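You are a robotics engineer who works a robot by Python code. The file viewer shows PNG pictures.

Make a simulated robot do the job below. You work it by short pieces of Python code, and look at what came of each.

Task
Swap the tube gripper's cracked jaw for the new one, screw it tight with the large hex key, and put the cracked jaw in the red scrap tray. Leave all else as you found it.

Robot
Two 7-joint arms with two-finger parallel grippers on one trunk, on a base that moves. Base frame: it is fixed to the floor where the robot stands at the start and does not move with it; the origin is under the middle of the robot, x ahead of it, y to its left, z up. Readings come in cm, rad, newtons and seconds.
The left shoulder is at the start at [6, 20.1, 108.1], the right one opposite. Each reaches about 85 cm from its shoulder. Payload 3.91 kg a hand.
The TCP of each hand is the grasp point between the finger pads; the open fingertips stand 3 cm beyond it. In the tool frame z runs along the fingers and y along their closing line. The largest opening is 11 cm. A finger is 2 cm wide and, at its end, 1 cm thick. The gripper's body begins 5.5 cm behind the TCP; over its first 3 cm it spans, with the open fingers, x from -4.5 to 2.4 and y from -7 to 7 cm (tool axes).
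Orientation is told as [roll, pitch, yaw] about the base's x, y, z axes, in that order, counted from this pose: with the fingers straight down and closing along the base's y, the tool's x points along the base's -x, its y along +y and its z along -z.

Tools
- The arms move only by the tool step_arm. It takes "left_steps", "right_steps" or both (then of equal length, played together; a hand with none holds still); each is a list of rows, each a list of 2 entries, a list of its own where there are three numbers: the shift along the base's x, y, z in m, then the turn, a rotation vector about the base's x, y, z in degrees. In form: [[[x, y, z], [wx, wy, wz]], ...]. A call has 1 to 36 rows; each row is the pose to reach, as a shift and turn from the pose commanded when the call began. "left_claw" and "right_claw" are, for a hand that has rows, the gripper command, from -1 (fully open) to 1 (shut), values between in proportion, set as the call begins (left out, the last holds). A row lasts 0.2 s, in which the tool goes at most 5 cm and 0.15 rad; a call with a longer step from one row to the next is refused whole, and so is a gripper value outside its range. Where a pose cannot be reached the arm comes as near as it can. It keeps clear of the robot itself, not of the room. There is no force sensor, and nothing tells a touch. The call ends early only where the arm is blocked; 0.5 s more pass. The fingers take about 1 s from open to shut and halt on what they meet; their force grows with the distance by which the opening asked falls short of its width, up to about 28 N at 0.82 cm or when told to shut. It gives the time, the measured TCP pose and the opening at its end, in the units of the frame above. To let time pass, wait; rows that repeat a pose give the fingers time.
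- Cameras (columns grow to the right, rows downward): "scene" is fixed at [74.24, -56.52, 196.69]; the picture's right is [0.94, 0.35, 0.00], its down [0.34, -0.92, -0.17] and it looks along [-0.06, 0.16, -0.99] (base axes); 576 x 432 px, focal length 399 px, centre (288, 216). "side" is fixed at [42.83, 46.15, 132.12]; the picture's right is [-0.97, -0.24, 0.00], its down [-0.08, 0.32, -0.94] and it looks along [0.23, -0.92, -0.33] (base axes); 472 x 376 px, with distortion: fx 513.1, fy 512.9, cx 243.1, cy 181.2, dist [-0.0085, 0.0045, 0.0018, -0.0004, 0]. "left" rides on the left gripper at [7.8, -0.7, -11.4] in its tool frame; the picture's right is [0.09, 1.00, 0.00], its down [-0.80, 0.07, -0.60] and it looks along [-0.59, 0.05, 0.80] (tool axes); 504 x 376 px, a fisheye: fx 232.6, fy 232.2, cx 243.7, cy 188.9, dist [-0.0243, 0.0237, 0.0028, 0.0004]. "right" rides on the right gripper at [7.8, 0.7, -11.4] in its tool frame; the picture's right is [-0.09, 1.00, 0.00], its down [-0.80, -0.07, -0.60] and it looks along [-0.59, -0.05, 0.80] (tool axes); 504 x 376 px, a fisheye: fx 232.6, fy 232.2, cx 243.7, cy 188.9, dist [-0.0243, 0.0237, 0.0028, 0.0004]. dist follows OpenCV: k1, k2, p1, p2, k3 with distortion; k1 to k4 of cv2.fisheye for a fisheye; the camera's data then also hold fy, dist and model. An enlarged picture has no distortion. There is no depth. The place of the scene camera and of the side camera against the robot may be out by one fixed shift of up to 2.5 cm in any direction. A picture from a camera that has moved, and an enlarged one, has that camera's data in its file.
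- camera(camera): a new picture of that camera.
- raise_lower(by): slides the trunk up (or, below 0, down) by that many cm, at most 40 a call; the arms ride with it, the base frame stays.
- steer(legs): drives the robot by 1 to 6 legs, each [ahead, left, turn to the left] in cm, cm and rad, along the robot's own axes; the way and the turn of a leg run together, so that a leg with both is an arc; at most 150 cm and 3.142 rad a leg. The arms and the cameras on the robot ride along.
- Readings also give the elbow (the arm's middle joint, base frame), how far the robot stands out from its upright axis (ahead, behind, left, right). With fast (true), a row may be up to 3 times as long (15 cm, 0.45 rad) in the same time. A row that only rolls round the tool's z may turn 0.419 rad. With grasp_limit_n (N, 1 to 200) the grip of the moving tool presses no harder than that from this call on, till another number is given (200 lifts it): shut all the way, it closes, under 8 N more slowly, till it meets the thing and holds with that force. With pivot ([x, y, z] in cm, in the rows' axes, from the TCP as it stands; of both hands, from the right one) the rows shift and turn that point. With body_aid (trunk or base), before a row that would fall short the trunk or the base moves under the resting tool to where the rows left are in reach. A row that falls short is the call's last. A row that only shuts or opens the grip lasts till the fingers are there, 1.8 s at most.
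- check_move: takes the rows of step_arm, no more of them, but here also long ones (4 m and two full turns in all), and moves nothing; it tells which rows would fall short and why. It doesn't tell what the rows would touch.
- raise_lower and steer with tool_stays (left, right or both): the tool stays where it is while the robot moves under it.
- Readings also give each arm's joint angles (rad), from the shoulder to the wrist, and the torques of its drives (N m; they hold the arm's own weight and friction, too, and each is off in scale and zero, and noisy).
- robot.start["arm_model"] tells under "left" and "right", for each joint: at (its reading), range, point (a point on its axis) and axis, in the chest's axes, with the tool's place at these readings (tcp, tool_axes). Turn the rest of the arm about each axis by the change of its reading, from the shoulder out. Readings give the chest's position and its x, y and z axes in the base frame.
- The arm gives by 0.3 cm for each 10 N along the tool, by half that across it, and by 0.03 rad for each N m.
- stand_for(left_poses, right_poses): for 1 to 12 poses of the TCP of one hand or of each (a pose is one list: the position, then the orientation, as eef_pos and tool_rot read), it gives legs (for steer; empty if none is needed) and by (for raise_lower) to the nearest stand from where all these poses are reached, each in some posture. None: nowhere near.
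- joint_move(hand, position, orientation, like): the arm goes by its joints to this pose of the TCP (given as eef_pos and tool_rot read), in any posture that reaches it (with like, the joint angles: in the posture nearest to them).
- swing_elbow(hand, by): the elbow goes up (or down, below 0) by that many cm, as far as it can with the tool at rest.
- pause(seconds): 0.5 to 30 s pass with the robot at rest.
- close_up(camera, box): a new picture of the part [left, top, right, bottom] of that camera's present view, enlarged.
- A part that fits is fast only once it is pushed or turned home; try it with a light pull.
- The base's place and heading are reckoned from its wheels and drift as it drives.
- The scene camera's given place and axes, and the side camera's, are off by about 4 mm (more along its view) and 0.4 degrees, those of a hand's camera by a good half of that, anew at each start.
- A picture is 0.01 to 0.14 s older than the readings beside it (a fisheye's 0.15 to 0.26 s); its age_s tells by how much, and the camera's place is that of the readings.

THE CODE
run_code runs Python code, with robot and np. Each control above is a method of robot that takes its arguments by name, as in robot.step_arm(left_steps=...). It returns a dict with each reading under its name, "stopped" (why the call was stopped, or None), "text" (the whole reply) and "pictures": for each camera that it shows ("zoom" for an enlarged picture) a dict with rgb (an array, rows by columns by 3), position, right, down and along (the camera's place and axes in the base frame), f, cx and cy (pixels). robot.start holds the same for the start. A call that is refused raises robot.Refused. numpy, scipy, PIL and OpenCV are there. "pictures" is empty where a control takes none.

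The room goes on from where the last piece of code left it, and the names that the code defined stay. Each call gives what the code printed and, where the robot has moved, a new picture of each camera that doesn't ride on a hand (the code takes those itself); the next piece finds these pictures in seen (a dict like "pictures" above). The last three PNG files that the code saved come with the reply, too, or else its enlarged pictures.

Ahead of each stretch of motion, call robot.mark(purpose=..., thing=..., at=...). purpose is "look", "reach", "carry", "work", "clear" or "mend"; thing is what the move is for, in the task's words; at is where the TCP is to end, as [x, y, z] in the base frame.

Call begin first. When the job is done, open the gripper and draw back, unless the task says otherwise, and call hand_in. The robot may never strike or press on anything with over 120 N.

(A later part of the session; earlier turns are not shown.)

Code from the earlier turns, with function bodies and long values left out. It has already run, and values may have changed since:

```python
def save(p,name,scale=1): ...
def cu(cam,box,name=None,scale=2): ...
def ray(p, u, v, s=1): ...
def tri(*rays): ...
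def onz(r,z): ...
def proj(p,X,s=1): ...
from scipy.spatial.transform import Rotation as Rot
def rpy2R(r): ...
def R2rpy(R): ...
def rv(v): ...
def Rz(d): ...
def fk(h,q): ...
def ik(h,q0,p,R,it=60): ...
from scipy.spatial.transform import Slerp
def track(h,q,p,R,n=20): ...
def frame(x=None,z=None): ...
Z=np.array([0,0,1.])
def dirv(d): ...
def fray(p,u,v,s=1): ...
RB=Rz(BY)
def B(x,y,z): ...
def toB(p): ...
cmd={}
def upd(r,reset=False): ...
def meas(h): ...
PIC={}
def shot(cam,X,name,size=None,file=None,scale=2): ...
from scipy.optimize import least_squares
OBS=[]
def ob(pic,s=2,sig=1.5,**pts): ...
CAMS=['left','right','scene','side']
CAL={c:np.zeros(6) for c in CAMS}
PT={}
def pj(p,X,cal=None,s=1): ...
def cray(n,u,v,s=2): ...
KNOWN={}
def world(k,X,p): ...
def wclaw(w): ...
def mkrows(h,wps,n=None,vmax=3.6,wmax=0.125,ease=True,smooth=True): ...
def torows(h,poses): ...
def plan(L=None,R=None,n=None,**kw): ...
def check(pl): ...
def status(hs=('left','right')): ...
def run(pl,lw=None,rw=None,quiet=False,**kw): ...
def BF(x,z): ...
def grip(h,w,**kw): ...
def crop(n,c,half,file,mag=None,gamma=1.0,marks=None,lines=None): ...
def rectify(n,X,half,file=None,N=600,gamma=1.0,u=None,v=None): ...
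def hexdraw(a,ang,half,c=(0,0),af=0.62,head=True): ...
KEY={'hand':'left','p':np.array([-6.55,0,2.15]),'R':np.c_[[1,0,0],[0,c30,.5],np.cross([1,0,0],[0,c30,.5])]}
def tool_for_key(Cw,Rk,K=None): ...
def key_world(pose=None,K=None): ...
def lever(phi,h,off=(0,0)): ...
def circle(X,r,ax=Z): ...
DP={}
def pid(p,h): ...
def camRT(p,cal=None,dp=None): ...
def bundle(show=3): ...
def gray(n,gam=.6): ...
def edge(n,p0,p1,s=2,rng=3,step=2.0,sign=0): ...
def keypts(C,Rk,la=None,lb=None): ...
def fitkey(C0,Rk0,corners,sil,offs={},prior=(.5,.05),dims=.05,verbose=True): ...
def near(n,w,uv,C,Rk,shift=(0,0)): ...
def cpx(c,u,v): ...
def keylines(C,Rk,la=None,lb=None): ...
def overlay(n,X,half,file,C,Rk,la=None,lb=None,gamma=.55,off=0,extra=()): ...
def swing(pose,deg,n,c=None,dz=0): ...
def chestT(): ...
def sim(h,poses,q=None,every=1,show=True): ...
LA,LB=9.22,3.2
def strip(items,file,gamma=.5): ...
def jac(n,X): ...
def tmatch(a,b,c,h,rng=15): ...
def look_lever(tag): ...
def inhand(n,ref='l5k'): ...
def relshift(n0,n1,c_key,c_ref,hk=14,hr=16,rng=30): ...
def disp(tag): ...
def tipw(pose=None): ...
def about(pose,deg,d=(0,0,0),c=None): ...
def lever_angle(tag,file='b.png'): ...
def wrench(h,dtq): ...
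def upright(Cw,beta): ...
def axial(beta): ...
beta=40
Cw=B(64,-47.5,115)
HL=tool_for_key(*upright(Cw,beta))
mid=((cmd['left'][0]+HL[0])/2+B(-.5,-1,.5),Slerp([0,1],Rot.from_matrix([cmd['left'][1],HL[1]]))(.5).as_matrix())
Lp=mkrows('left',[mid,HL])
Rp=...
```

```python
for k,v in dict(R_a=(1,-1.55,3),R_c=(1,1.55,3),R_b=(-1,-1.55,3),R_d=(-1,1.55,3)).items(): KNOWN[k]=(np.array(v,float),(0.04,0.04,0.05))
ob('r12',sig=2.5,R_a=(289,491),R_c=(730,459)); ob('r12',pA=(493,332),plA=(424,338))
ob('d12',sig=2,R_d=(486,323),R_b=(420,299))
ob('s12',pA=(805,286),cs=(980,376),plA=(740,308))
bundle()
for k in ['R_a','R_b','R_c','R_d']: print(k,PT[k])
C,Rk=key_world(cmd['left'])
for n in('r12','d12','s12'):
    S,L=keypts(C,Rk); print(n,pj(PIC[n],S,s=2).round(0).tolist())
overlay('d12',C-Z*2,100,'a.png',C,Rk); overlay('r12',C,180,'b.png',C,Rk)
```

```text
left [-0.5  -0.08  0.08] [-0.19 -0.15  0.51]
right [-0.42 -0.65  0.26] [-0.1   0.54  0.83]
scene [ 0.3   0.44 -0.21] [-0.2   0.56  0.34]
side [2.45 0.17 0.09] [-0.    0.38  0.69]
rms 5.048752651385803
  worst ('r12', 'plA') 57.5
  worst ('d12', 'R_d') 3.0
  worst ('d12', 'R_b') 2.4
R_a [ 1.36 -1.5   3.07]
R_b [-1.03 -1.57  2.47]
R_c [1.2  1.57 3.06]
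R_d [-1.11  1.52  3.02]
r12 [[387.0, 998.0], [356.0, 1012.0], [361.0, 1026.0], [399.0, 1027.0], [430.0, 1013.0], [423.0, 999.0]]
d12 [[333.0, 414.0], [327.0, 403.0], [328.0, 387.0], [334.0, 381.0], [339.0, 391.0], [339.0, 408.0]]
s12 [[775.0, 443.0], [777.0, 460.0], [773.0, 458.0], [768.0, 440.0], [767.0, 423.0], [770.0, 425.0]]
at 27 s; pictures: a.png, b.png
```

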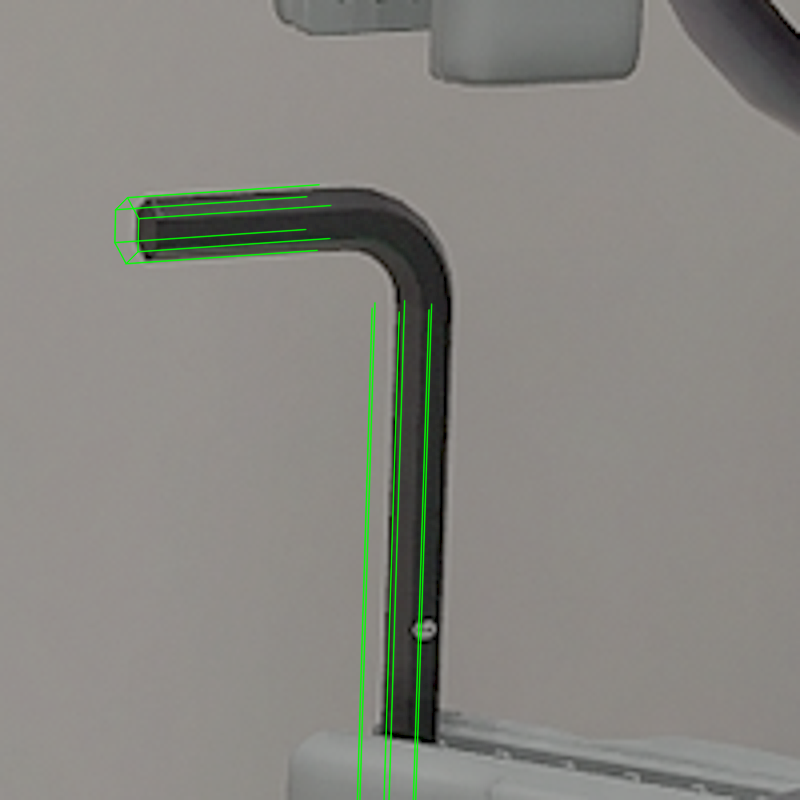

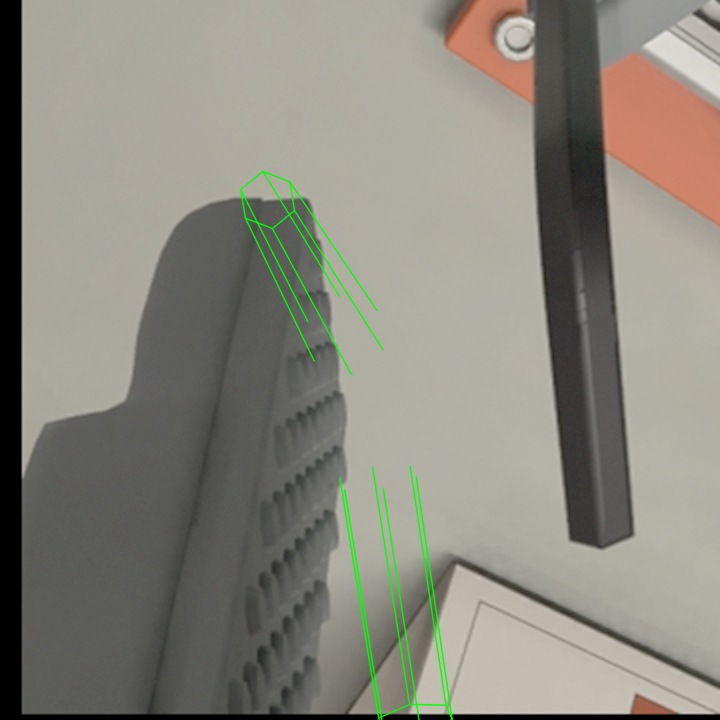

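```python
OBS[:]=[o for o in OBS if not(o[0]=='r12' and o[1] in('pA','plA'))]
ob('r12',pD=(493,332))
DP.clear(); bundle(); bundle()
for k in ['R_a','R_b','R_c','R_d']: print(k,PT[k])
print('cs',toB(PT['cs']))
C,Rk=key_world(cmd['left'])
for n in('r12','d12','s12'):
    S,L=keypts(C,Rk); print(n,pj(PIC[n],S,s=2).round(0).tolist())
print(overlay('d12',C-Z*2,100,'a.png',C,Rk), overlay('r12',C,180,'b.png',C,Rk))
```

```text
left [-0.54 -0.09  0.08] [-0.17 -0.17  0.53]
right [-0.43 -0.62  0.26] [-0.13  0.51  0.79]
scene [ 0.3   0.44 -0.18] [-0.19  0.56  0.34]
side [2.46 0.18 0.09] [-0.    0.37  0.63]
rms 1.522338998158522
  worst ('d12', 'R_d') 9.4
  worst ('d12', 'R_b') 7.3
  worst ('l1', 'cji') 3.7
left [-0.46  0.03  0.1 ] [ 0.03 -0.12  0.06]
right [-0.23 -0.19  0.13] [-0.23 -0.   -0.01]
scene [1.23 1.34 0.29] [-0.48  0.04 -0.18]
side [1.49 1.23 0.08] [ 0.13 -0.21  0.08]
rms 0.7434829098051225
  worst ('l1', 'cji') 2.2
  worst ('l1k', 'h4') 1.9
  worst ('l1f', 'L_a') 1.7
R_a [ 0.98 -1.56  2.98]
R_b [-1.01 -1.56  2.99]
R_c [0.97 1.58 2.97]
R_d [-0.96  1.57  3.01]
cs [ 66.52 -42.2   97.07]
r12 [[566.0, 794.0], [533.0, 807.0], [534.0, 829.0], [568.0, 838.0], [601.0, 824.0], [600.0, 802.0]]
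d12 [[354.0, 419.0], [348.0, 408.0], [349.0, 392.0], [355.0, 386.0], [360.0, 396.0], [359.0, 413.0]]
s12 [[751.0, 444.0], [752.0, 460.0], [748.0, 459.0], [743.0, 441.0], [742.0, 424.0], [746.0, 426.0]]
(144, 144, 4) (89, 64, 2)
at 27 s; pictures: a.png, b.png
```

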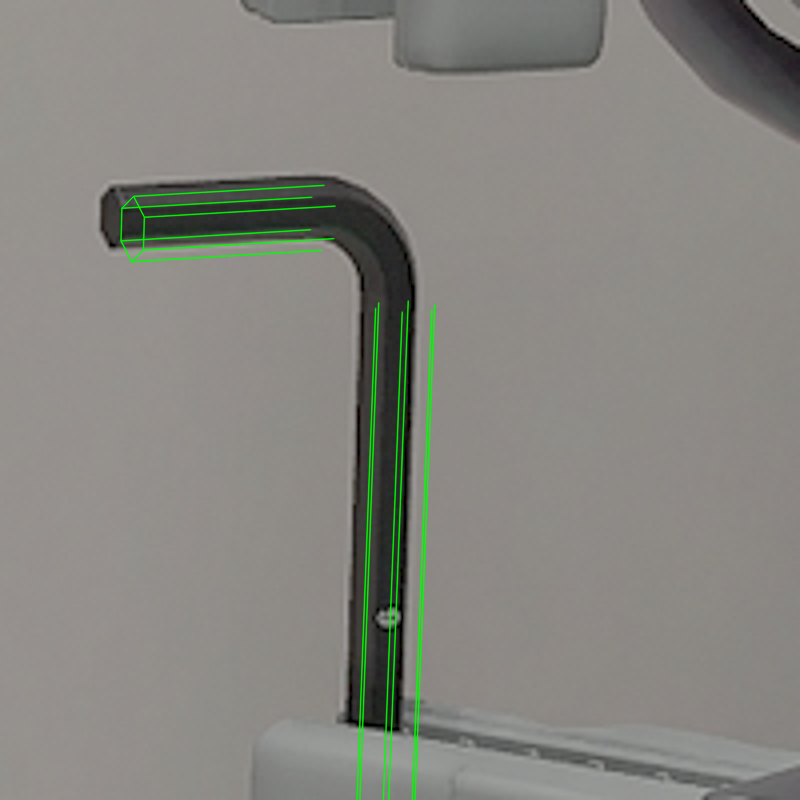

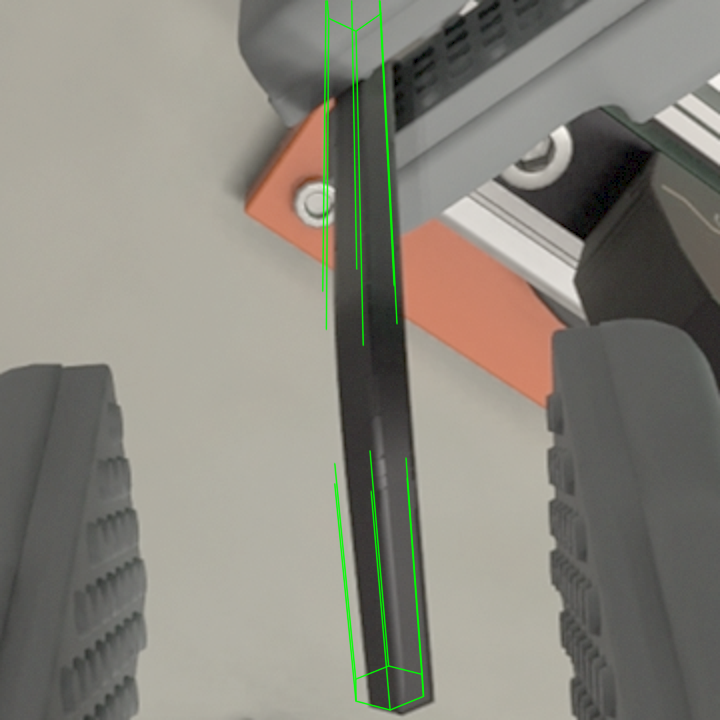

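```python
cd=(144,144,4); h=lambda u,v:np.array([u,v])/2
corners=[('r12','S',2,h(548,832)),('r12','S',3,h(579,843)),('r12','S',4,h(612,829)),('d12','S',3,cpx(cd,114,184)),('d12','S',0,cpx(cd,112,249)),('s12','S',1,h(762,461))]
sil=[]
for n,w,p0,p1 in [('r12','S',(530,650),(546,810)),('r12','S',(597,650),(610,810)),('r12','L',(512,380),(513,440)),('r12','L',(580,375),(583,430)),
                  ('d12','L',(468,445),(462,635)),('d12','L',(495,445),(489,630)),('d12','S',(355,380),(430,376)),('d12','S',(355,411),(430,407))]:
    for q in edge(n,p0,p1,rng=2.5): sil.append((n,w,q))
C1,Rk1,la,lb=fitkey(C,Rk,corners,sil,dims=.1,prior=(.5,.015))
def truepose(h,pic):
    p,R=pic['poseL' if h=='left' else 'poseR']; d=DP.get(pid(pic,h),np.zeros(6)); return p+d[:3],rv(d[3:])@R
p,R=truepose('right',PIC['r12'])
print('C in R tool',R.T@(C1-p),'a',(R.T@Rk1[:,0])*57.3,'b',(R.T@Rk1[:,1])*57.3)
print('tip in R tool',R.T@(C1+LA*Rk1[:,0]-p))
```

```text
res [ -3.1   2.8   0.4   0.5   0.8   0.5  12.4   0.7  12.5   0.8 -13.5  -6.7   1.9   2.9  -1.1  -0.2  -0.4   0.4  -0.4   0.9   0.4   0.7  -1.1  -0.4
  -0.6   0.2  -1.5  -1. ]
dC [0.12 0.22 0.14] drot deg [-0.44 -0.01  0.23] dims 9.219999608769646 2.948966790886398 sd [0.02 0.01 0.01] [0.25 0.22 0.19]
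C in R tool [-0.26  0.27  4.65] a [ 0.53 -0.07 57.3 ] b [-57.3    0.4    0.53]
tip in R tool [-0.18  0.26 13.87]
at 27 s; pictures: none, as the robot has not moved
```

```python
P=PIC['r12']; print(P['f'],P['cx'],P['cy'])
p,R=truepose('right',P)
fl=[]
for sy in(-1,1):
    q=np.array([[1,1.55*sy,-3],[1,1.55*sy,3],[-1,1.55*sy,3],[-1,1.55*sy,-3]]); fl.append(p+q@R.T)
    q=np.array([[1,1.55*sy,3],[1,2.55*sy,3],[-1,2.55*sy,3],[-1,1.55*sy,3]]); fl.append(p+q@R.T)
C2,Rk2,la,lb=fitkey(C,Rk,corners[3:],sil,dims=.1,prior=(.5,.015))
print('C in R tool',R.T@(C2-p))
overlay('r12',p+R@[-1,0,3],200,'a.png',C2,Rk2,la,lb,extra=fl)
overlay('d12',C,90,'b.png',C2,Rk2,la,lb,extra=fl)
overlay('s12',C+Rk[:,1]*3,60,'c.png',C2,Rk2,la,lb,extra=fl)
```

```text
1089.4 250.9 457.8
res [ 1.1  0.6  1.2  0.8  1.3 -9.9  1.8  2.8 -1.3 -0.3 -0.4  0.6 -0.5  0.9  0.3  0.9 -1.2 -0.2  0.3  1.1 -0.5 -0.1]
dC [0.12 0.22 0.16] drot deg [-0.44 -0.06  0.2 ] dims 9.220000300883463 3.210336259493262 sd [0.02 0.01 0.01] [0.25 0.22 0.21]
C in R tool [-0.26  0.27  4.64]
at 27 s; pictures: a.png, b.png, c.png
```

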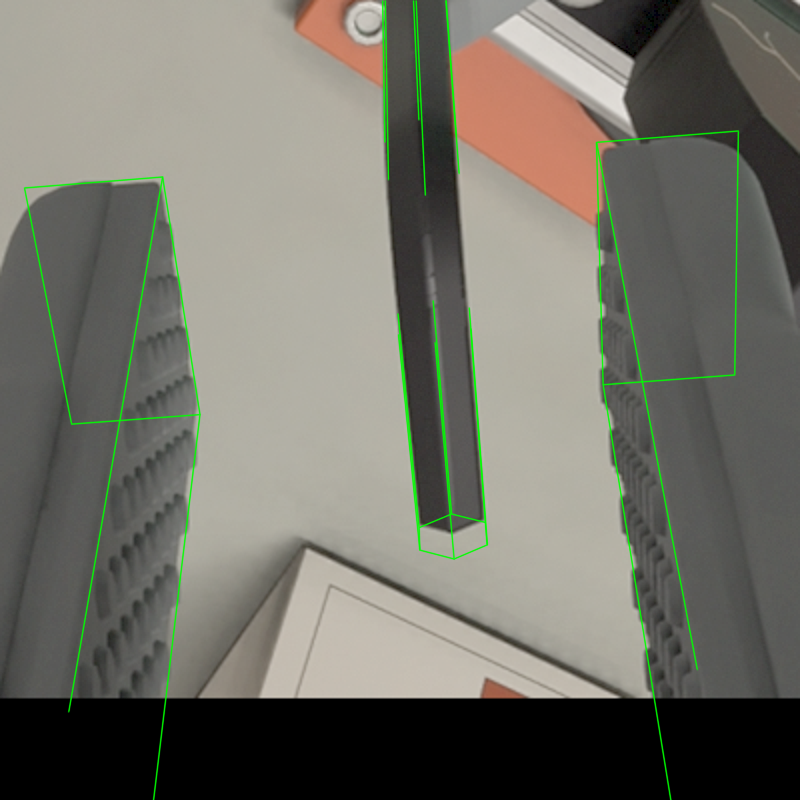

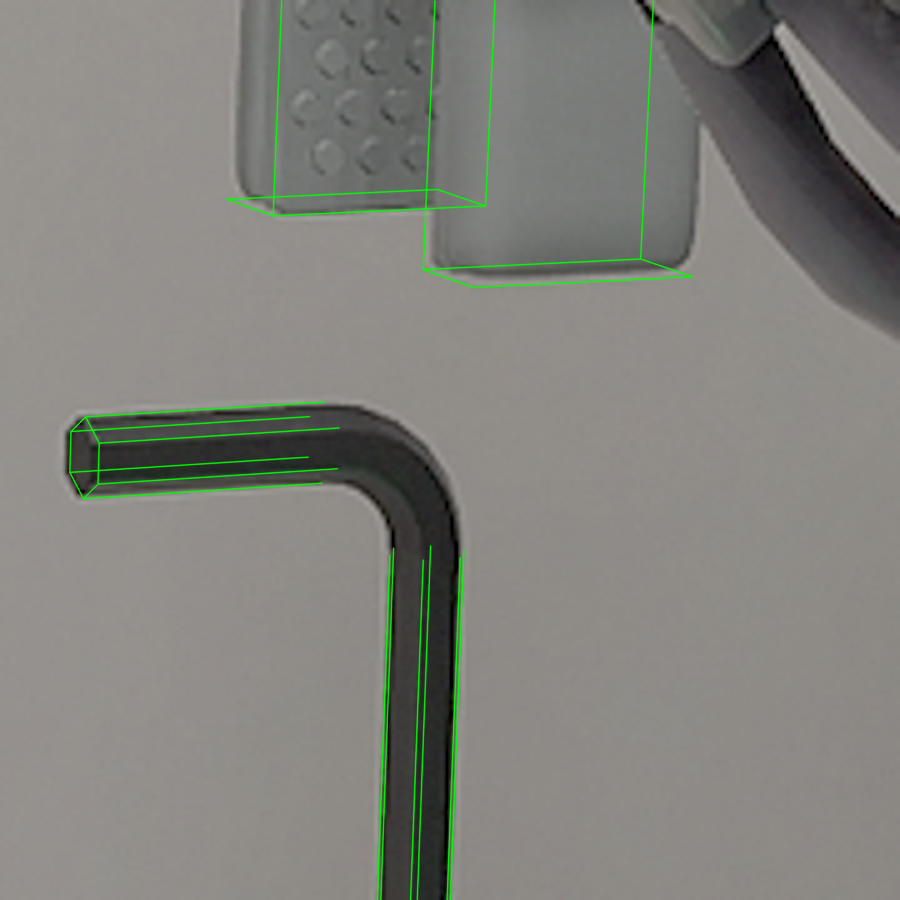

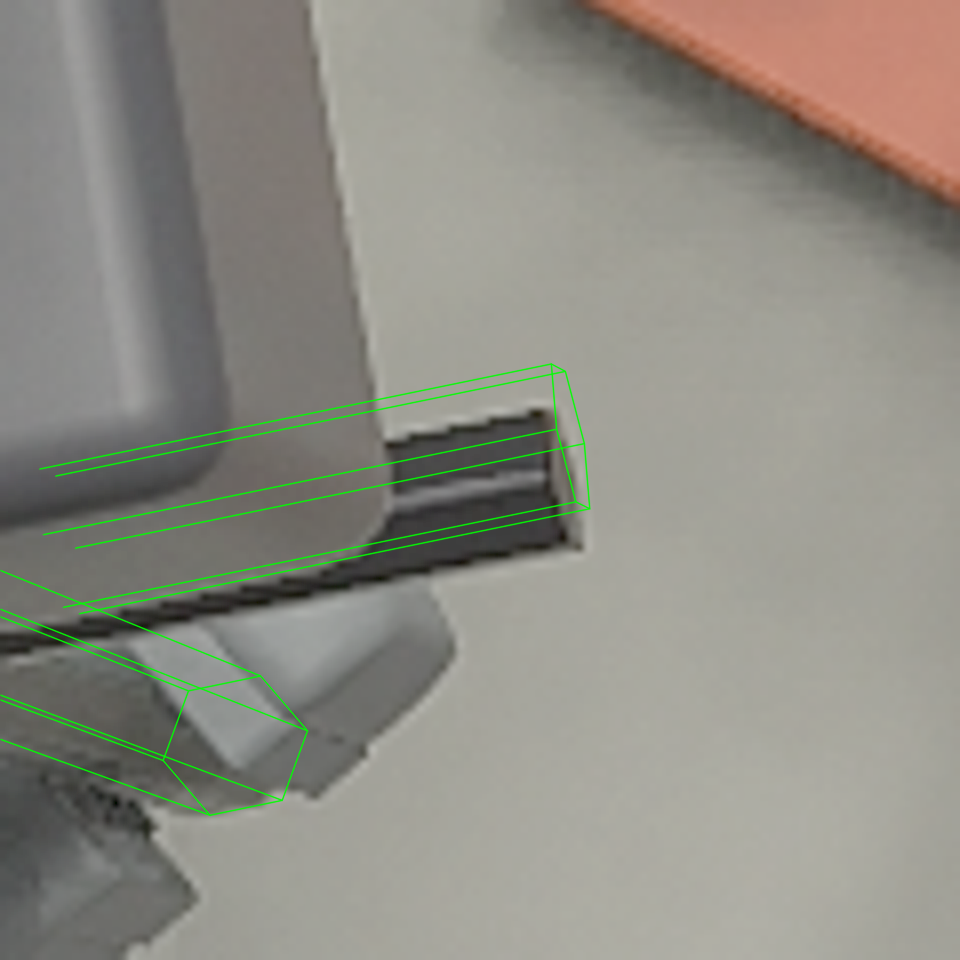

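```python
def fingers(pose,w):
    p,R=pose; fl=[]
    for sy in(-1,1):
        y=(w/2+.05)*sy
        fl.append(p+np.array([[1,y,-3],[1,y,3],[-1,y,3],[-1,y,-3]])@R.T)
        fl.append(p+np.array([[1,y+sy,1],[1,y+sy,3],[-1,y+sy,3],[-1,y+sy,1]])@R.T)
        fl.append(p+np.array([[1,y,3],[1,y+sy,3]])@R.T); fl.append(p+np.array([[-1,y,3],[-1,y+sy,3]])@R.T)
    return fl
pl_,Rl_=meas('left')
# shift the left hand so that its key matches the fit
dL=C2-key_world((pl_,Rl_))[0]; print('dL',toB(dL))
fL=fingers((pl_+dL,Rl_),.52)
overlay('r12',C2-Z*5.5,110,'a.png',C2,Rk2,extra=fL)
overlay('d12',C2-Z*5.5,70,'b.png',C2,Rk2,extra=fL)
p,R=meas('left'); shot('left',p+R@[0,0,2.15],'l12k',130,'c.png'); inhand('l12k')
```

```text
dL [-0.1   0.32  0.19]
mark shift px [ 0.67 -0.25] 0.81
at 27 s; pictures: a.png, b.png, c.png
```

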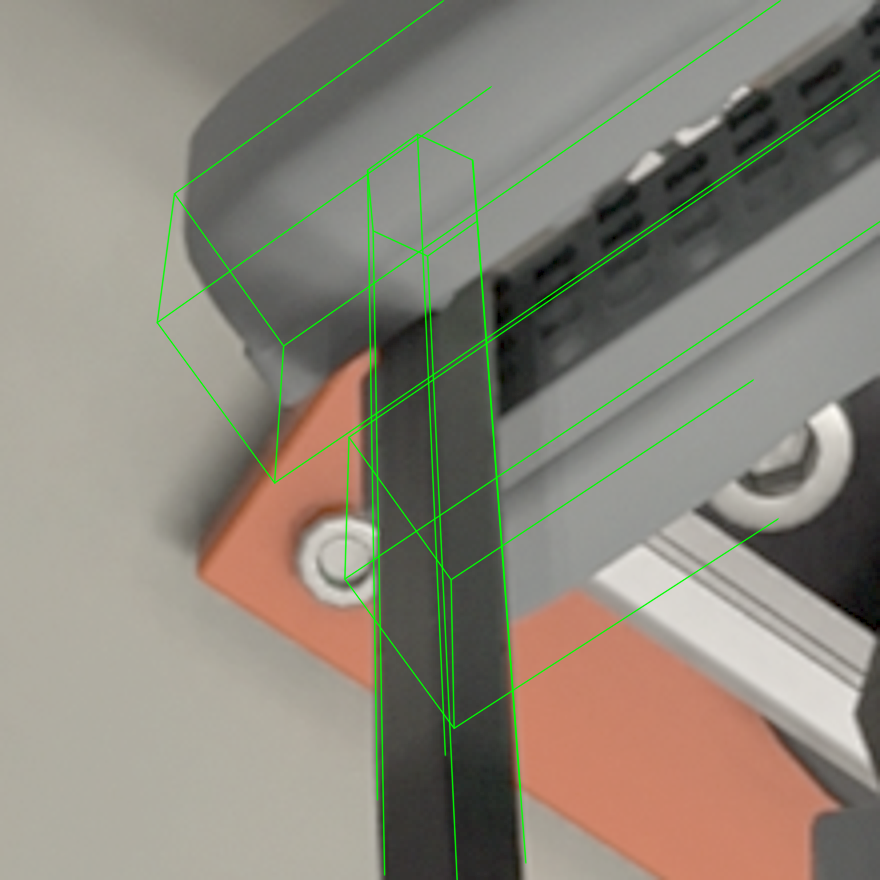

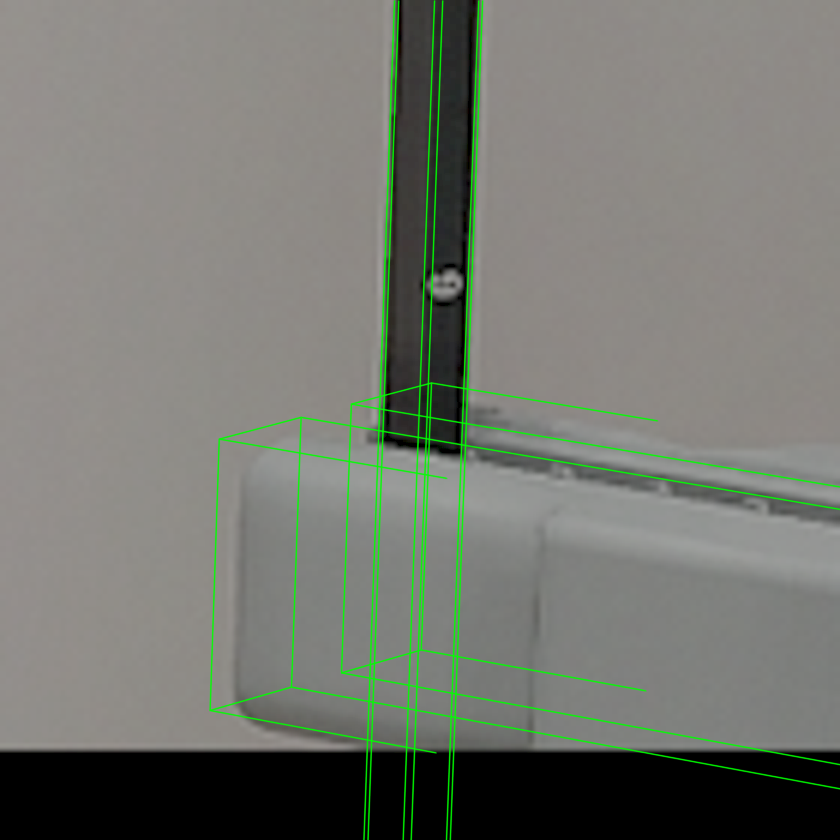

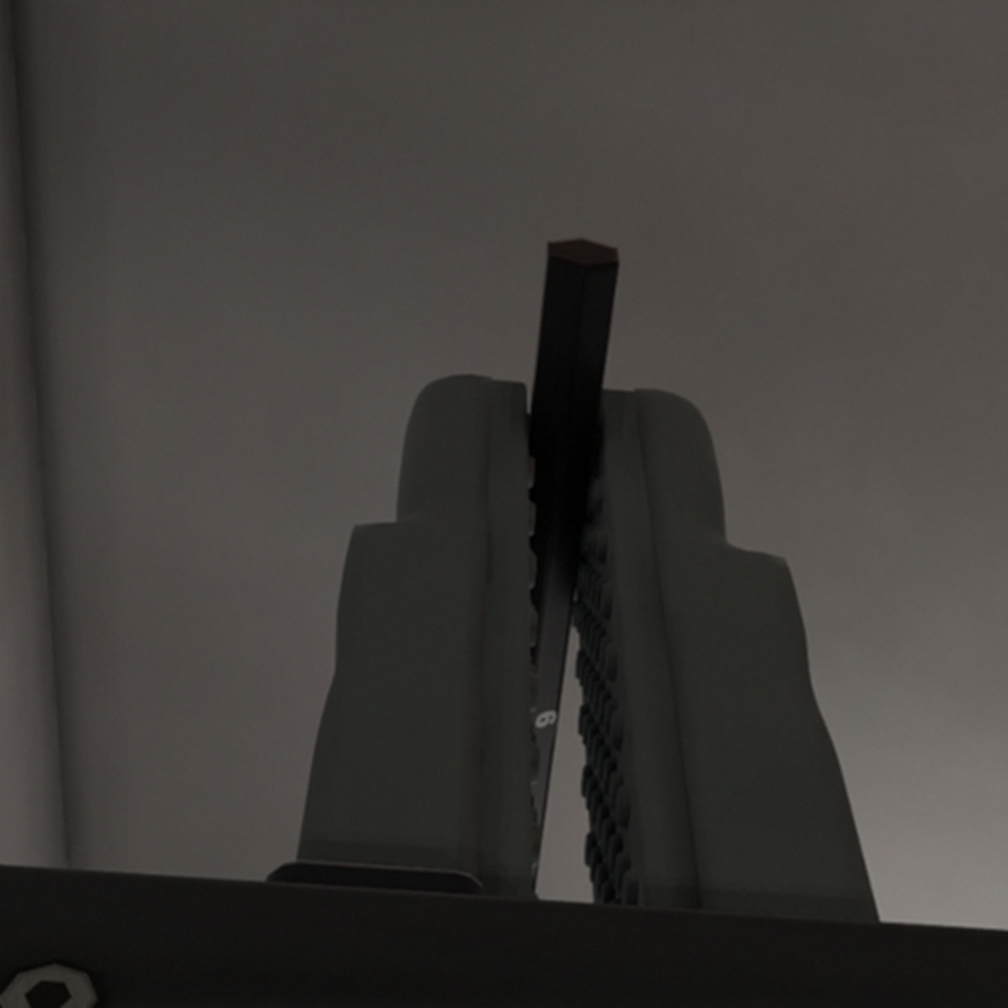

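```python
print([ (n,PIC[n]['age_s']) for n in('r12','d12','s12')])
r=robot.pause(seconds=0.5); upd(r); status()
shot('right',Cw+Z*1,'r13',100,'a.png'); shot('side',Cw,'d13',100); shot('scene',Cw,'s13',None)
def shift(n0,n1,c,h=14,rng=25):
    o=np.array([PIC[n1]['cx']-PIC[n0]['cx'],PIC[n1]['cy']-PIC[n0]['cy']])
    s=tmatch(gray(n0).astype(np.float32),gray(n1).astype(np.float32),c,h,rng); return (s[0]-o).round(2),round(s[1],2)
print(PIC['r13']['f'],'key tip',shift('r12','r13',(290,412),22),'finger',shift('r12','r13',(142,250)),'plate',shift('r12','r13',(235,166)))
print('side key',shift('d12','d13',(176,198)),'finger',shift('d12','d13',(243,150)))
print('scene key',shift('s12','s13',(372,222)))
```

```text
[('r12', 0.192), ('d12', 0.05), ('s12', 0.049)]
left B [ 62.18 -46.85 108.43] err [ 0.2  -0.09 -0.02] rot err deg [0.12 0.11 0.1 ] w 0.52
   q [-0.52  1.11  0.64  1.92 -2.65  1.55  2.22] tq [ -3.94 -14.94   3.61  -4.23  -0.97   0.91   0.09] elbow [ 50.44 -16.16 127.68]
right B [ 64.11 -47.65 119.8 ] err [ 0.11 -0.15  0.  ] rot err deg [ 0.11 -0.13 -0.14] w 3.0
   q [-0.47  0.3  -0.26  1.34 -0.26  1.58 -0.47] tq [-3.62 -6.92  1.71 -6.49  0.04  0.04 -0.08] elbow [ 33.36 -54.51 139.87]
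   t 27.2 chest [ 14.44 -29.93 108.04] stopped None
1088.1 key tip (array([-21.7 ,   5.41]), 0.82) finger (array([0.05, 0.15]), 1.0) plate (array([ 28.3 , -22.12]), 0.6)
side key (array([0.53, 0.02]), 0.98) finger (array([-0.62, -0.84]), 0.95)
scene key (array([-0.37,  0.1 ]), 0.97)
at 27 s; pictures: scene, side, a.png
```

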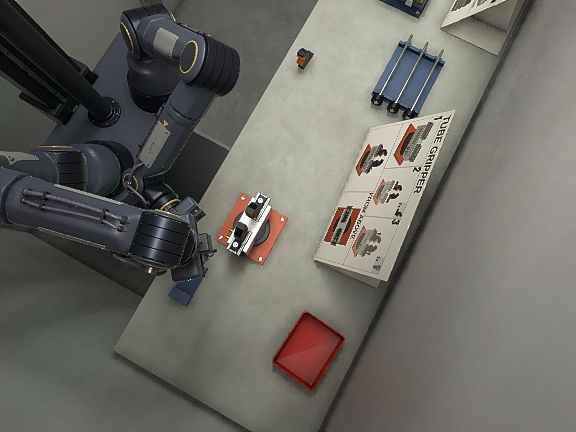

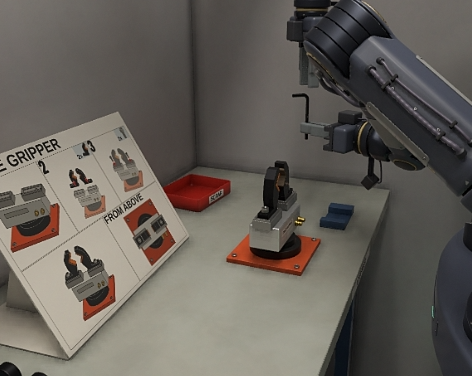

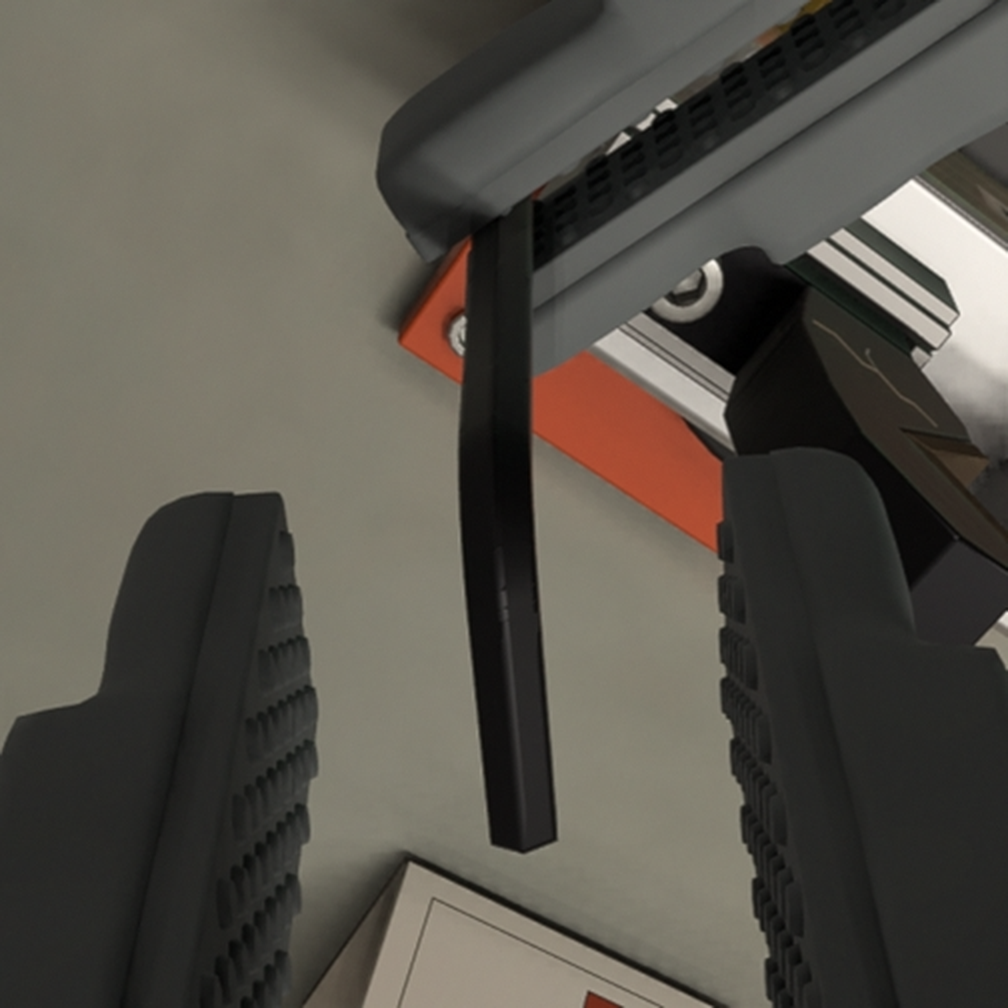

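```python
import inspect
STALE={pid(PIC[n],PIC[n]['cam']) for n in('l1','r1k','l2k','r12')}
def bundle(show=3,nfev=25):
    names=sorted({o[1] for o in OBS})
    names=[k for k in names if sum(o[1]==k for o in OBS)>1 or k in KNOWN]
    for k in names:
        if k not in PT:
            PT[k]=np.array(KNOWN[k][0],float) if k in KNOWN else tri(*[cray(o[0],*o[2],1) for o in OBS if o[1]==k])[0]
    obs=[o for o in OBS if o[1] in names]; idx={k:i for i,k in enumerate(names)}
    pics=sorted({o[0] for o in obs})
    ids=sorted({pid(PIC[n],PIC[n]['cam']) for n in pics if PIC[n]['cam'] in('left','right')}|{pid(PIC[o[0]],'left' if o[1][0]=='L' else 'right') for o in obs if o[1][:2] in('L_','R_')})
    n0=24+6*len(ids)
    pk={(n,h):pid(PIC[n],h) for n in pics if 'poseL' in PIC[n] for h in('left','right')}
    def res(x):
        cal={c:x[6*i:6*i+6] for i,c in enumerate(CAMS)}; dp={k:x[24+6*i:30+6*i] for i,k in enumerate(ids)}; P=x[n0:].reshape(-1,3); out=[]
        rt={n:camRT(PIC[n],cal,dp) for n in pics}
        for n,k,uv,sg in obs:
            p=PIC[n]; Rc,t=rt[n]; X=P[idx[k]]
            if k[:2] in('L_','R_'):
                h='left' if k[0]=='L' else 'right'; o,Rt=p['pose'+k[0]]; d=dp[pk[n,h]]; Y=Rt@X; X=o+d[:3]+Y+np.cross(d[3:],Y)
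            v=(X-t)@Rc
            sg2=np.hypot(sg,0.015*p['f']/v[2])
            out.append((np.array([p['cx']+p['f']*v[0]/v[2],p['cy']+p['f']*v[1]/v[2]])-uv)/sg2)
        for c in('left','right'): out+= [cal[c][:3]/0.2,cal[c][3:]/0.003]
        out+=[cal['scene'][:3]/2,cal['scene'][3:]/0.007,cal['side'][3:]/0.007,(cal['scene'][:3]-cal['side'][:3])/0.5]
        for k in ids: out+=[dp[k][:3]/(0.3 if k in STALE else 0.06),dp[k][3:]/(0.005 if k in STALE else 0.0022)]
        for k in names:
            if k in KNOWN: out.append((P[idx[k]]-KNOWN[k][0])/np.array(KNOWN[k][1]))
        zs=np.array([P[idx[k]][2] for k in('pA','pB','pC','pD')]); out.append((zs-zs.mean())/0.02)
        return np.concatenate(out)
    x0=np.concatenate([CAL[c] for c in CAMS]+[DP.get(k,np.zeros(6)) for k in ids]+[PT[k] for k in names])
    s=least_squares(res,x0,loss='soft_l1',f_scale=2,x_scale='jac',max_nfev=nfev)
    for i,c in enumerate(CAMS): CAL[c]=s.x[6*i:6*i+6]; print(c,CAL[c][:3],np.degrees(CAL[c][3:]))
    for i,k in enumerate(ids): DP[k]=s.x[24+6*i:30+6*i]
    for k in names: PT[k]=s.x[n0:].reshape(-1,3)[idx[k]]
    rr=np.linalg.norm(res(s.x)[:2*len(obs)].reshape(-1,2),axis=1); print('rms',np.sqrt((rr**2).mean()))
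    for i in np.argsort(-rr)[:show]: print('  worst',obs[i][:2],round(rr[i],1))
OBS[:]=[o for o in OBS if o[0] not in('d12','d2k') or o[1][:2] not in('R_','L_')]
od=np.array([PIC['d13']['cx']-PIC['d12']['cx'],PIC['d13']['cy']-PIC['d12']['cy']]); os_=np.array([PIC['s13']['cx']-PIC['s12']['cx'],PIC['s13']['cy']-PIC['s12']['cy']])
ob('d13',sig=2,R_d=np.array([487,323])+2*(od+[-.62,-.84]),R_b=np.array([420,299])+2*(od+[-.62,-.84]))
ob('r13',sig=2.5,R_a=(282,490),R_c=(723,458)); ob('r13',cs=(687,286),plD=(399,341),cjo=(957,538)); ob('r12',plD=(424,338)); ob('s5',plD=(987,651)); ob('r2',plD=(136,947))
bundle()
print('cs',toB(PT['cs']))
corners=[('r13','S',2,h(492,843)),('r13','S',3,h(523,853)),('r13','S',4,h(557,840)),('d13','S',3,cpx(cd,114,184)+od+[.53,0]),('d13','S',0,cpx(cd,112,249)+od+[.53,0]),('s13','S',1,h(762,461)+os_+[-.37,.1])]
sil=[]
for n,w,p0,p1,o in [('r13','S',(473,650),(490,820),0),('r13','S',(541,650),(555,820),0),('r13','L',(464,390),(461,440),0),('r13','L',(532,380),(532,430),0),
                  ('d13','L',(468,445),(462,635),od*2),('d13','L',(495,445),(489,630),od*2),('d13','S',(355,380),(430,376),od*2),('d13','S',(355,411),(430,407),od*2)]:
    for q in edge(n,np.array(p0)+o,np.array(p1)+o,rng=2.5): sil.append((n,w,q))
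C,Rk=key_world(cmd['left'])
C1,Rk1,la,lb=fitkey(C,Rk,corners,sil,dims=.05,prior=(.5,.015))
p,R=truepose('right',PIC['r13'])
print('C in R tool',R.T@(C1-p),'a',(R.T@Rk1[:,0])*57.3,'b',(R.T@Rk1[:,1])*57.3,'tip',R.T@(C1+LA*Rk1[:,0]-p))
```

```text
left [-0.45  0.02  0.09] [ 0.03 -0.06  0.03]
right [-0.24 -0.17  0.14] [-0.06 -0.01  0.01]
scene [ 1.42  0.82 -0.35] [-0.24 -0.05 -0.  ]
side [ 1.87  0.5  -0.12] [ 0.14 -0.03 -0.  ]
rms 0.7790766720381449
  worst ('l1', 'cji') 2.0
  worst ('r13', 'cs') 2.0
  worst ('l1k', 'h4') 2.0
cs [ 66.5  -42.38  97.19]
res [-1.8  0.8  1.   0.   0.6 -0.4 -0.4  0.4 -0.2  0.8 -0.9  2.4  0.3  0.9 -1.5 -0.8 -1.4 -0.5  0.1  2.   1.   0.9 -0.9 -0.4  0.7  0.9 -0.5 -0.5]
dC [ 0.2  -0.17  0.07] drot deg [ 0.11  0.46 -0.45] dims 9.21999962478137 3.2044966560079082 sd [0.02 0.01 0.01] [0.24 0.22 0.16]
C in R tool [-0.09 -0.12  4.74] a [ 0.46  0.35 57.3 ] b [-57.3   -0.39   0.47] tip [-0.01 -0.06 13.96]
at 27 s; pictures: none, as the robot has not moved
```

```python
def hold(pl,k=2): return {h:p+[p[-1]]*k for h,p in pl.items()}
p,R=cmd['right']
Rn=rv(R@np.radians([-.35,.46,0]))@R
tgt=(p+R@np.array([-.09,-.12,4.74]),Rn)
robot.mark(purpose='reach',thing='large hex key, by its bend',at=list(tgt[0]))
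r=run(plan(R=[tgt],n=5),rw=1.6)
r=grip('right',0)
shot('right',meas('right')[0]-Z*2,'r14',100,'a.png'); shot('side',Cw-Z*2,'d14',100,'b.png')
```

```text
right B [ 64.24 -47.52 115.04] err [ 0.09  0.01 -0.02] rot err deg [-0.02 -0.17 -0.14] w 1.57
   q [-0.44  0.32 -0.27  1.46 -0.26  1.44 -0.47] tq [-4.18 -7.36  1.87 -6.42  0.02  0.02 -0.08] elbow [ 33.93 -54.22 139.66]
   t 28.8 chest [ 14.45 -29.93 108.04] stopped None
right B [ 64.18 -47.63 115.06] err [ 0.04 -0.1   0.  ] rot err deg [ 0.07 -0.09 -0.14] w 0.58
   q [-0.43  0.32 -0.27  1.46 -0.26  1.45 -0.47] tq [-4.15 -8.09  1.89 -6.13  0.15  0.13 -0.06] elbow [ 33.93 -54.22 139.66]
   t 29.6 chest [ 14.45 -29.93 108.04] stopped None
at 30 s; pictures: scene, side, a.png, b.png
```

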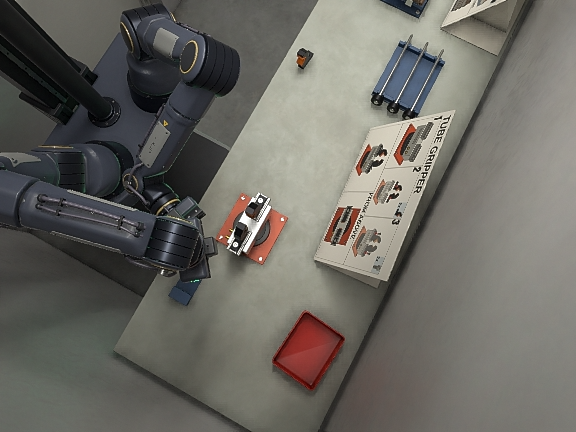

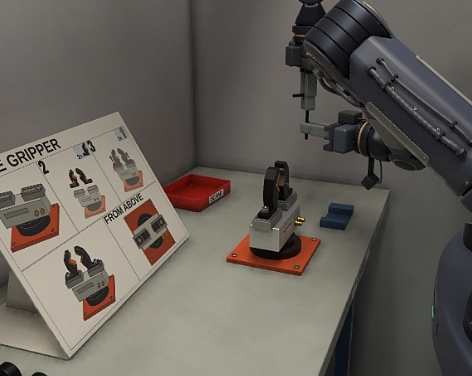

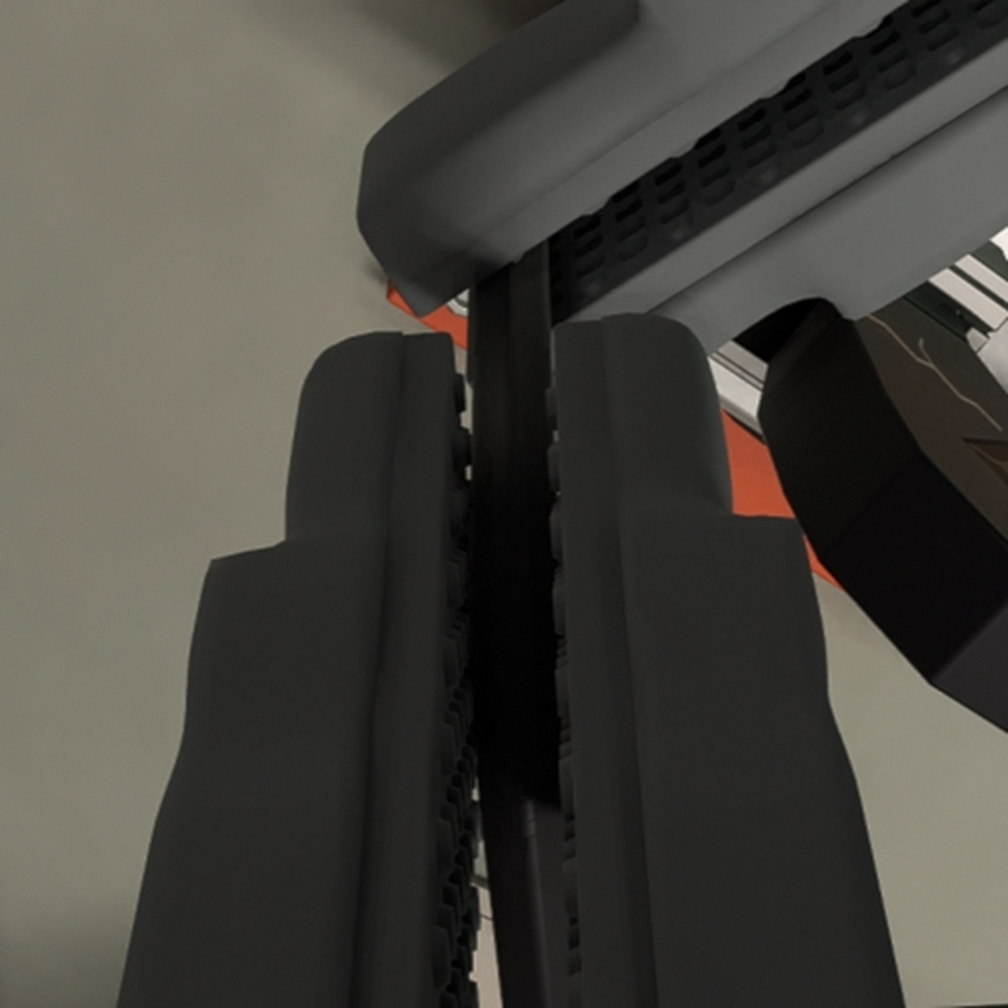

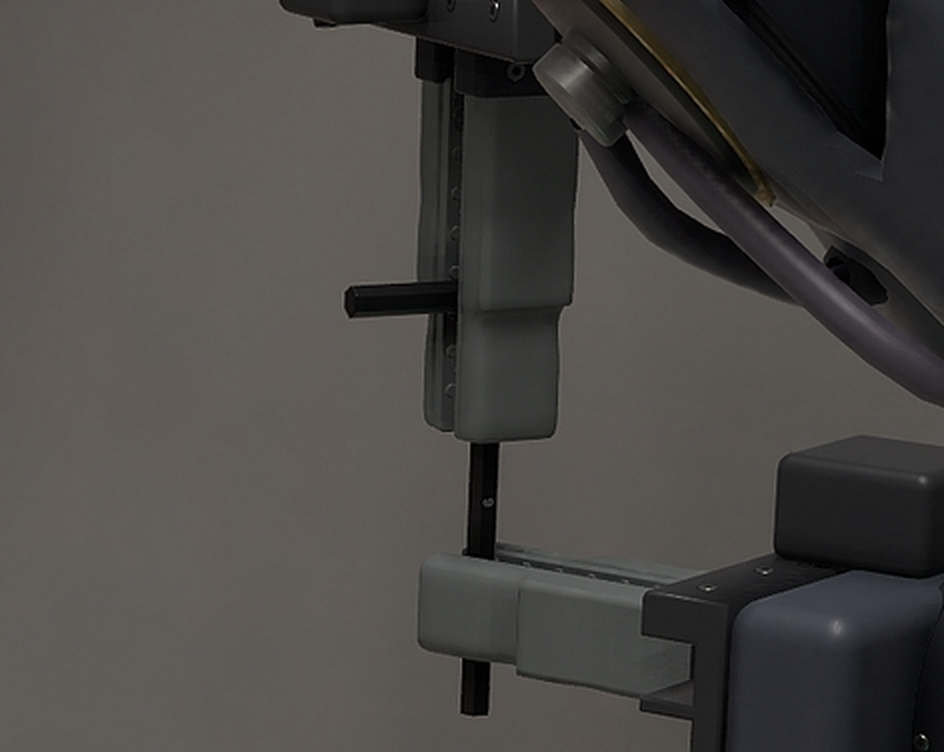

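```python
HO_L=cmd['left']; HO_R=cmd['right']; KEYL=dict(KEY)
robot.mark(purpose='clear',thing='large hex key (left hand lets go)',at=list(B(55.5,-39,105.5)))
r=grip('left',4.0,quiet=True)
KEY={'hand':'right','p':np.zeros(3),'R':np.c_[[0,0,1],[-1,0,0],np.cross([0,0,1],[-1,0,0])]}
def Lview(psi=-15,pitch=35,p=(55.5,-39,105.5)):
    hh=dirv(psi); s,c=np.sin(np.radians(pitch)),np.cos(np.radians(pitch))
    return B(*p),BF(-s*hh-c*Z,c*hh-s*Z)
LV=Lview()
def axpose(beta,h,off=(0,0)):
    return PT['cs']+B(off[0],off[1],LA+h),axial(beta)
Lp=mkrows('left',[(cmd['left'][0]-3*cmd['left'][1][:,2],cmd['left'][1]),LV],n=12)
R1=axpose(-98,1.0)
Rp=[cmd['right']]*3+mkrows('right',[(B(65.8,-44.5,111),axial(-30)),R1],n=19,wmax=.14)
Lp=Lp+[Lp[-1]]*(len(Rp)-len(Lp))
pl=hold({'left':Lp,'right':Rp})
sim('left',Lp[:12],every=3); sim('right',Rp,every=7)
print(max(Rot.from_matrix(a[1]@b[1].T).magnitude() for a,b in zip(Rp[1:],Rp[:-1])))
r=check(pl)
```

```text
0 [-0.52  1.11  0.65  1.94 -2.64  1.57  2.23] 0.0 elbow [ 50.49 -16.23 127.46]
3 [-0.51  1.05  0.73  2.04 -2.49  1.59  2.21] 0.0 elbow [ 50.   -14.96 128.62]
6 [-0.44  0.98  0.84  2.09 -2.26  1.5   2.14] 0.0 elbow [ 49.73 -12.14 129.78]
9 [-0.36  0.92  0.94  2.1  -2.01  1.42  2.04] 0.0 elbow [ 49.45  -9.28 130.54]
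11 [-0.34  0.9   0.97  2.1  -1.92  1.4   2.  ] 0.0 elbow [ 49.38  -8.34 130.67]
0 [-0.43  0.32 -0.27  1.46 -0.26  1.45 -0.47] 0.0 elbow [ 34.2  -54.37 139.7 ]
7 [-0.5   0.37 -0.35  1.48 -0.22  1.38  0.09] 0.0 elbow [ 35.17 -52.88 139.67]
14 [-0.63  0.47 -0.53  1.51 -0.12  1.28  1.05] 0.0 elbow [ 36.67 -49.53 139.5 ]
21 [-0.75  0.56 -0.7   1.53  0.    1.2   1.83] 0.0 elbow [ 37.61 -45.92 139.13]
0.1411835113608584
every row is in reach
at 31 s; pictures: scene, side
```

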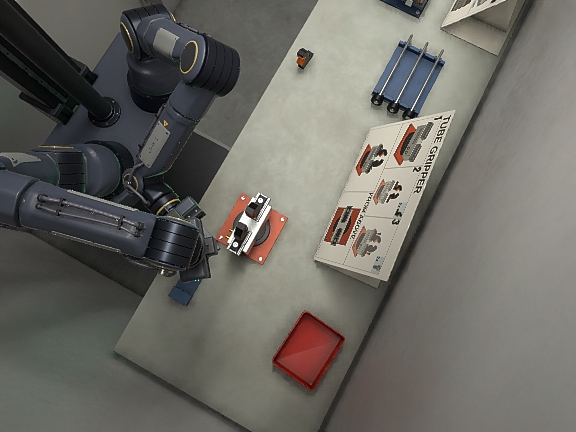

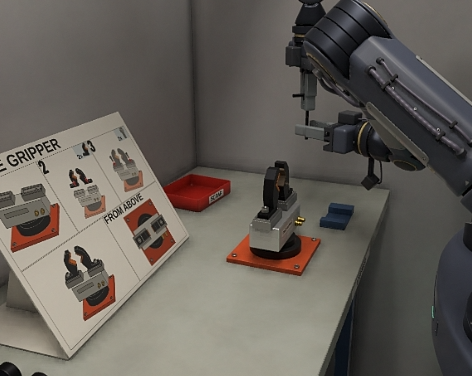

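```python
robot.mark(purpose='carry',thing='large hex key, long end down, to the screw',at=list(R1[0]))
r=run(pl)
shot('right',PT['cs']+[0,0,1],'r15',84,'a.png'); shot('left',PT['cs']+[0,0,1],'l15',84,'b.png'); shot('side',PT['cs']+[0,0,4],'d15',None,'c.png')
```

```text
left B [ 55.62 -38.98 105.4 ] err [ 0.12  0.02 -0.1 ] rot err deg [ 0.33 -0.03  0.15] w 4.03
   q [-0.34  0.9   0.97  2.1  -1.93  1.4   2.  ] tq [ -3.64 -12.01   3.34  -4.44  -0.84   0.55   0.  ] elbow [ 49.25  -8.31 130.85]
right B [ 66.55 -42.35 107.38] err [ 0.05  0.03 -0.03] rot err deg [ 0.05  0.34 -0.05] w 0.58
   q [-0.75  0.56 -0.71  1.53  0.01  1.21  1.83] tq [-4.02 -8.75 -0.02 -6.01  0.   -0.06 -0.08] elbow [ 37.81 -46.01 139.07]
   t 35.6 chest [ 14.45 -29.88 108.06] stopped None
at 36 s; pictures: scene, side, a.png, b.png, c.png
```

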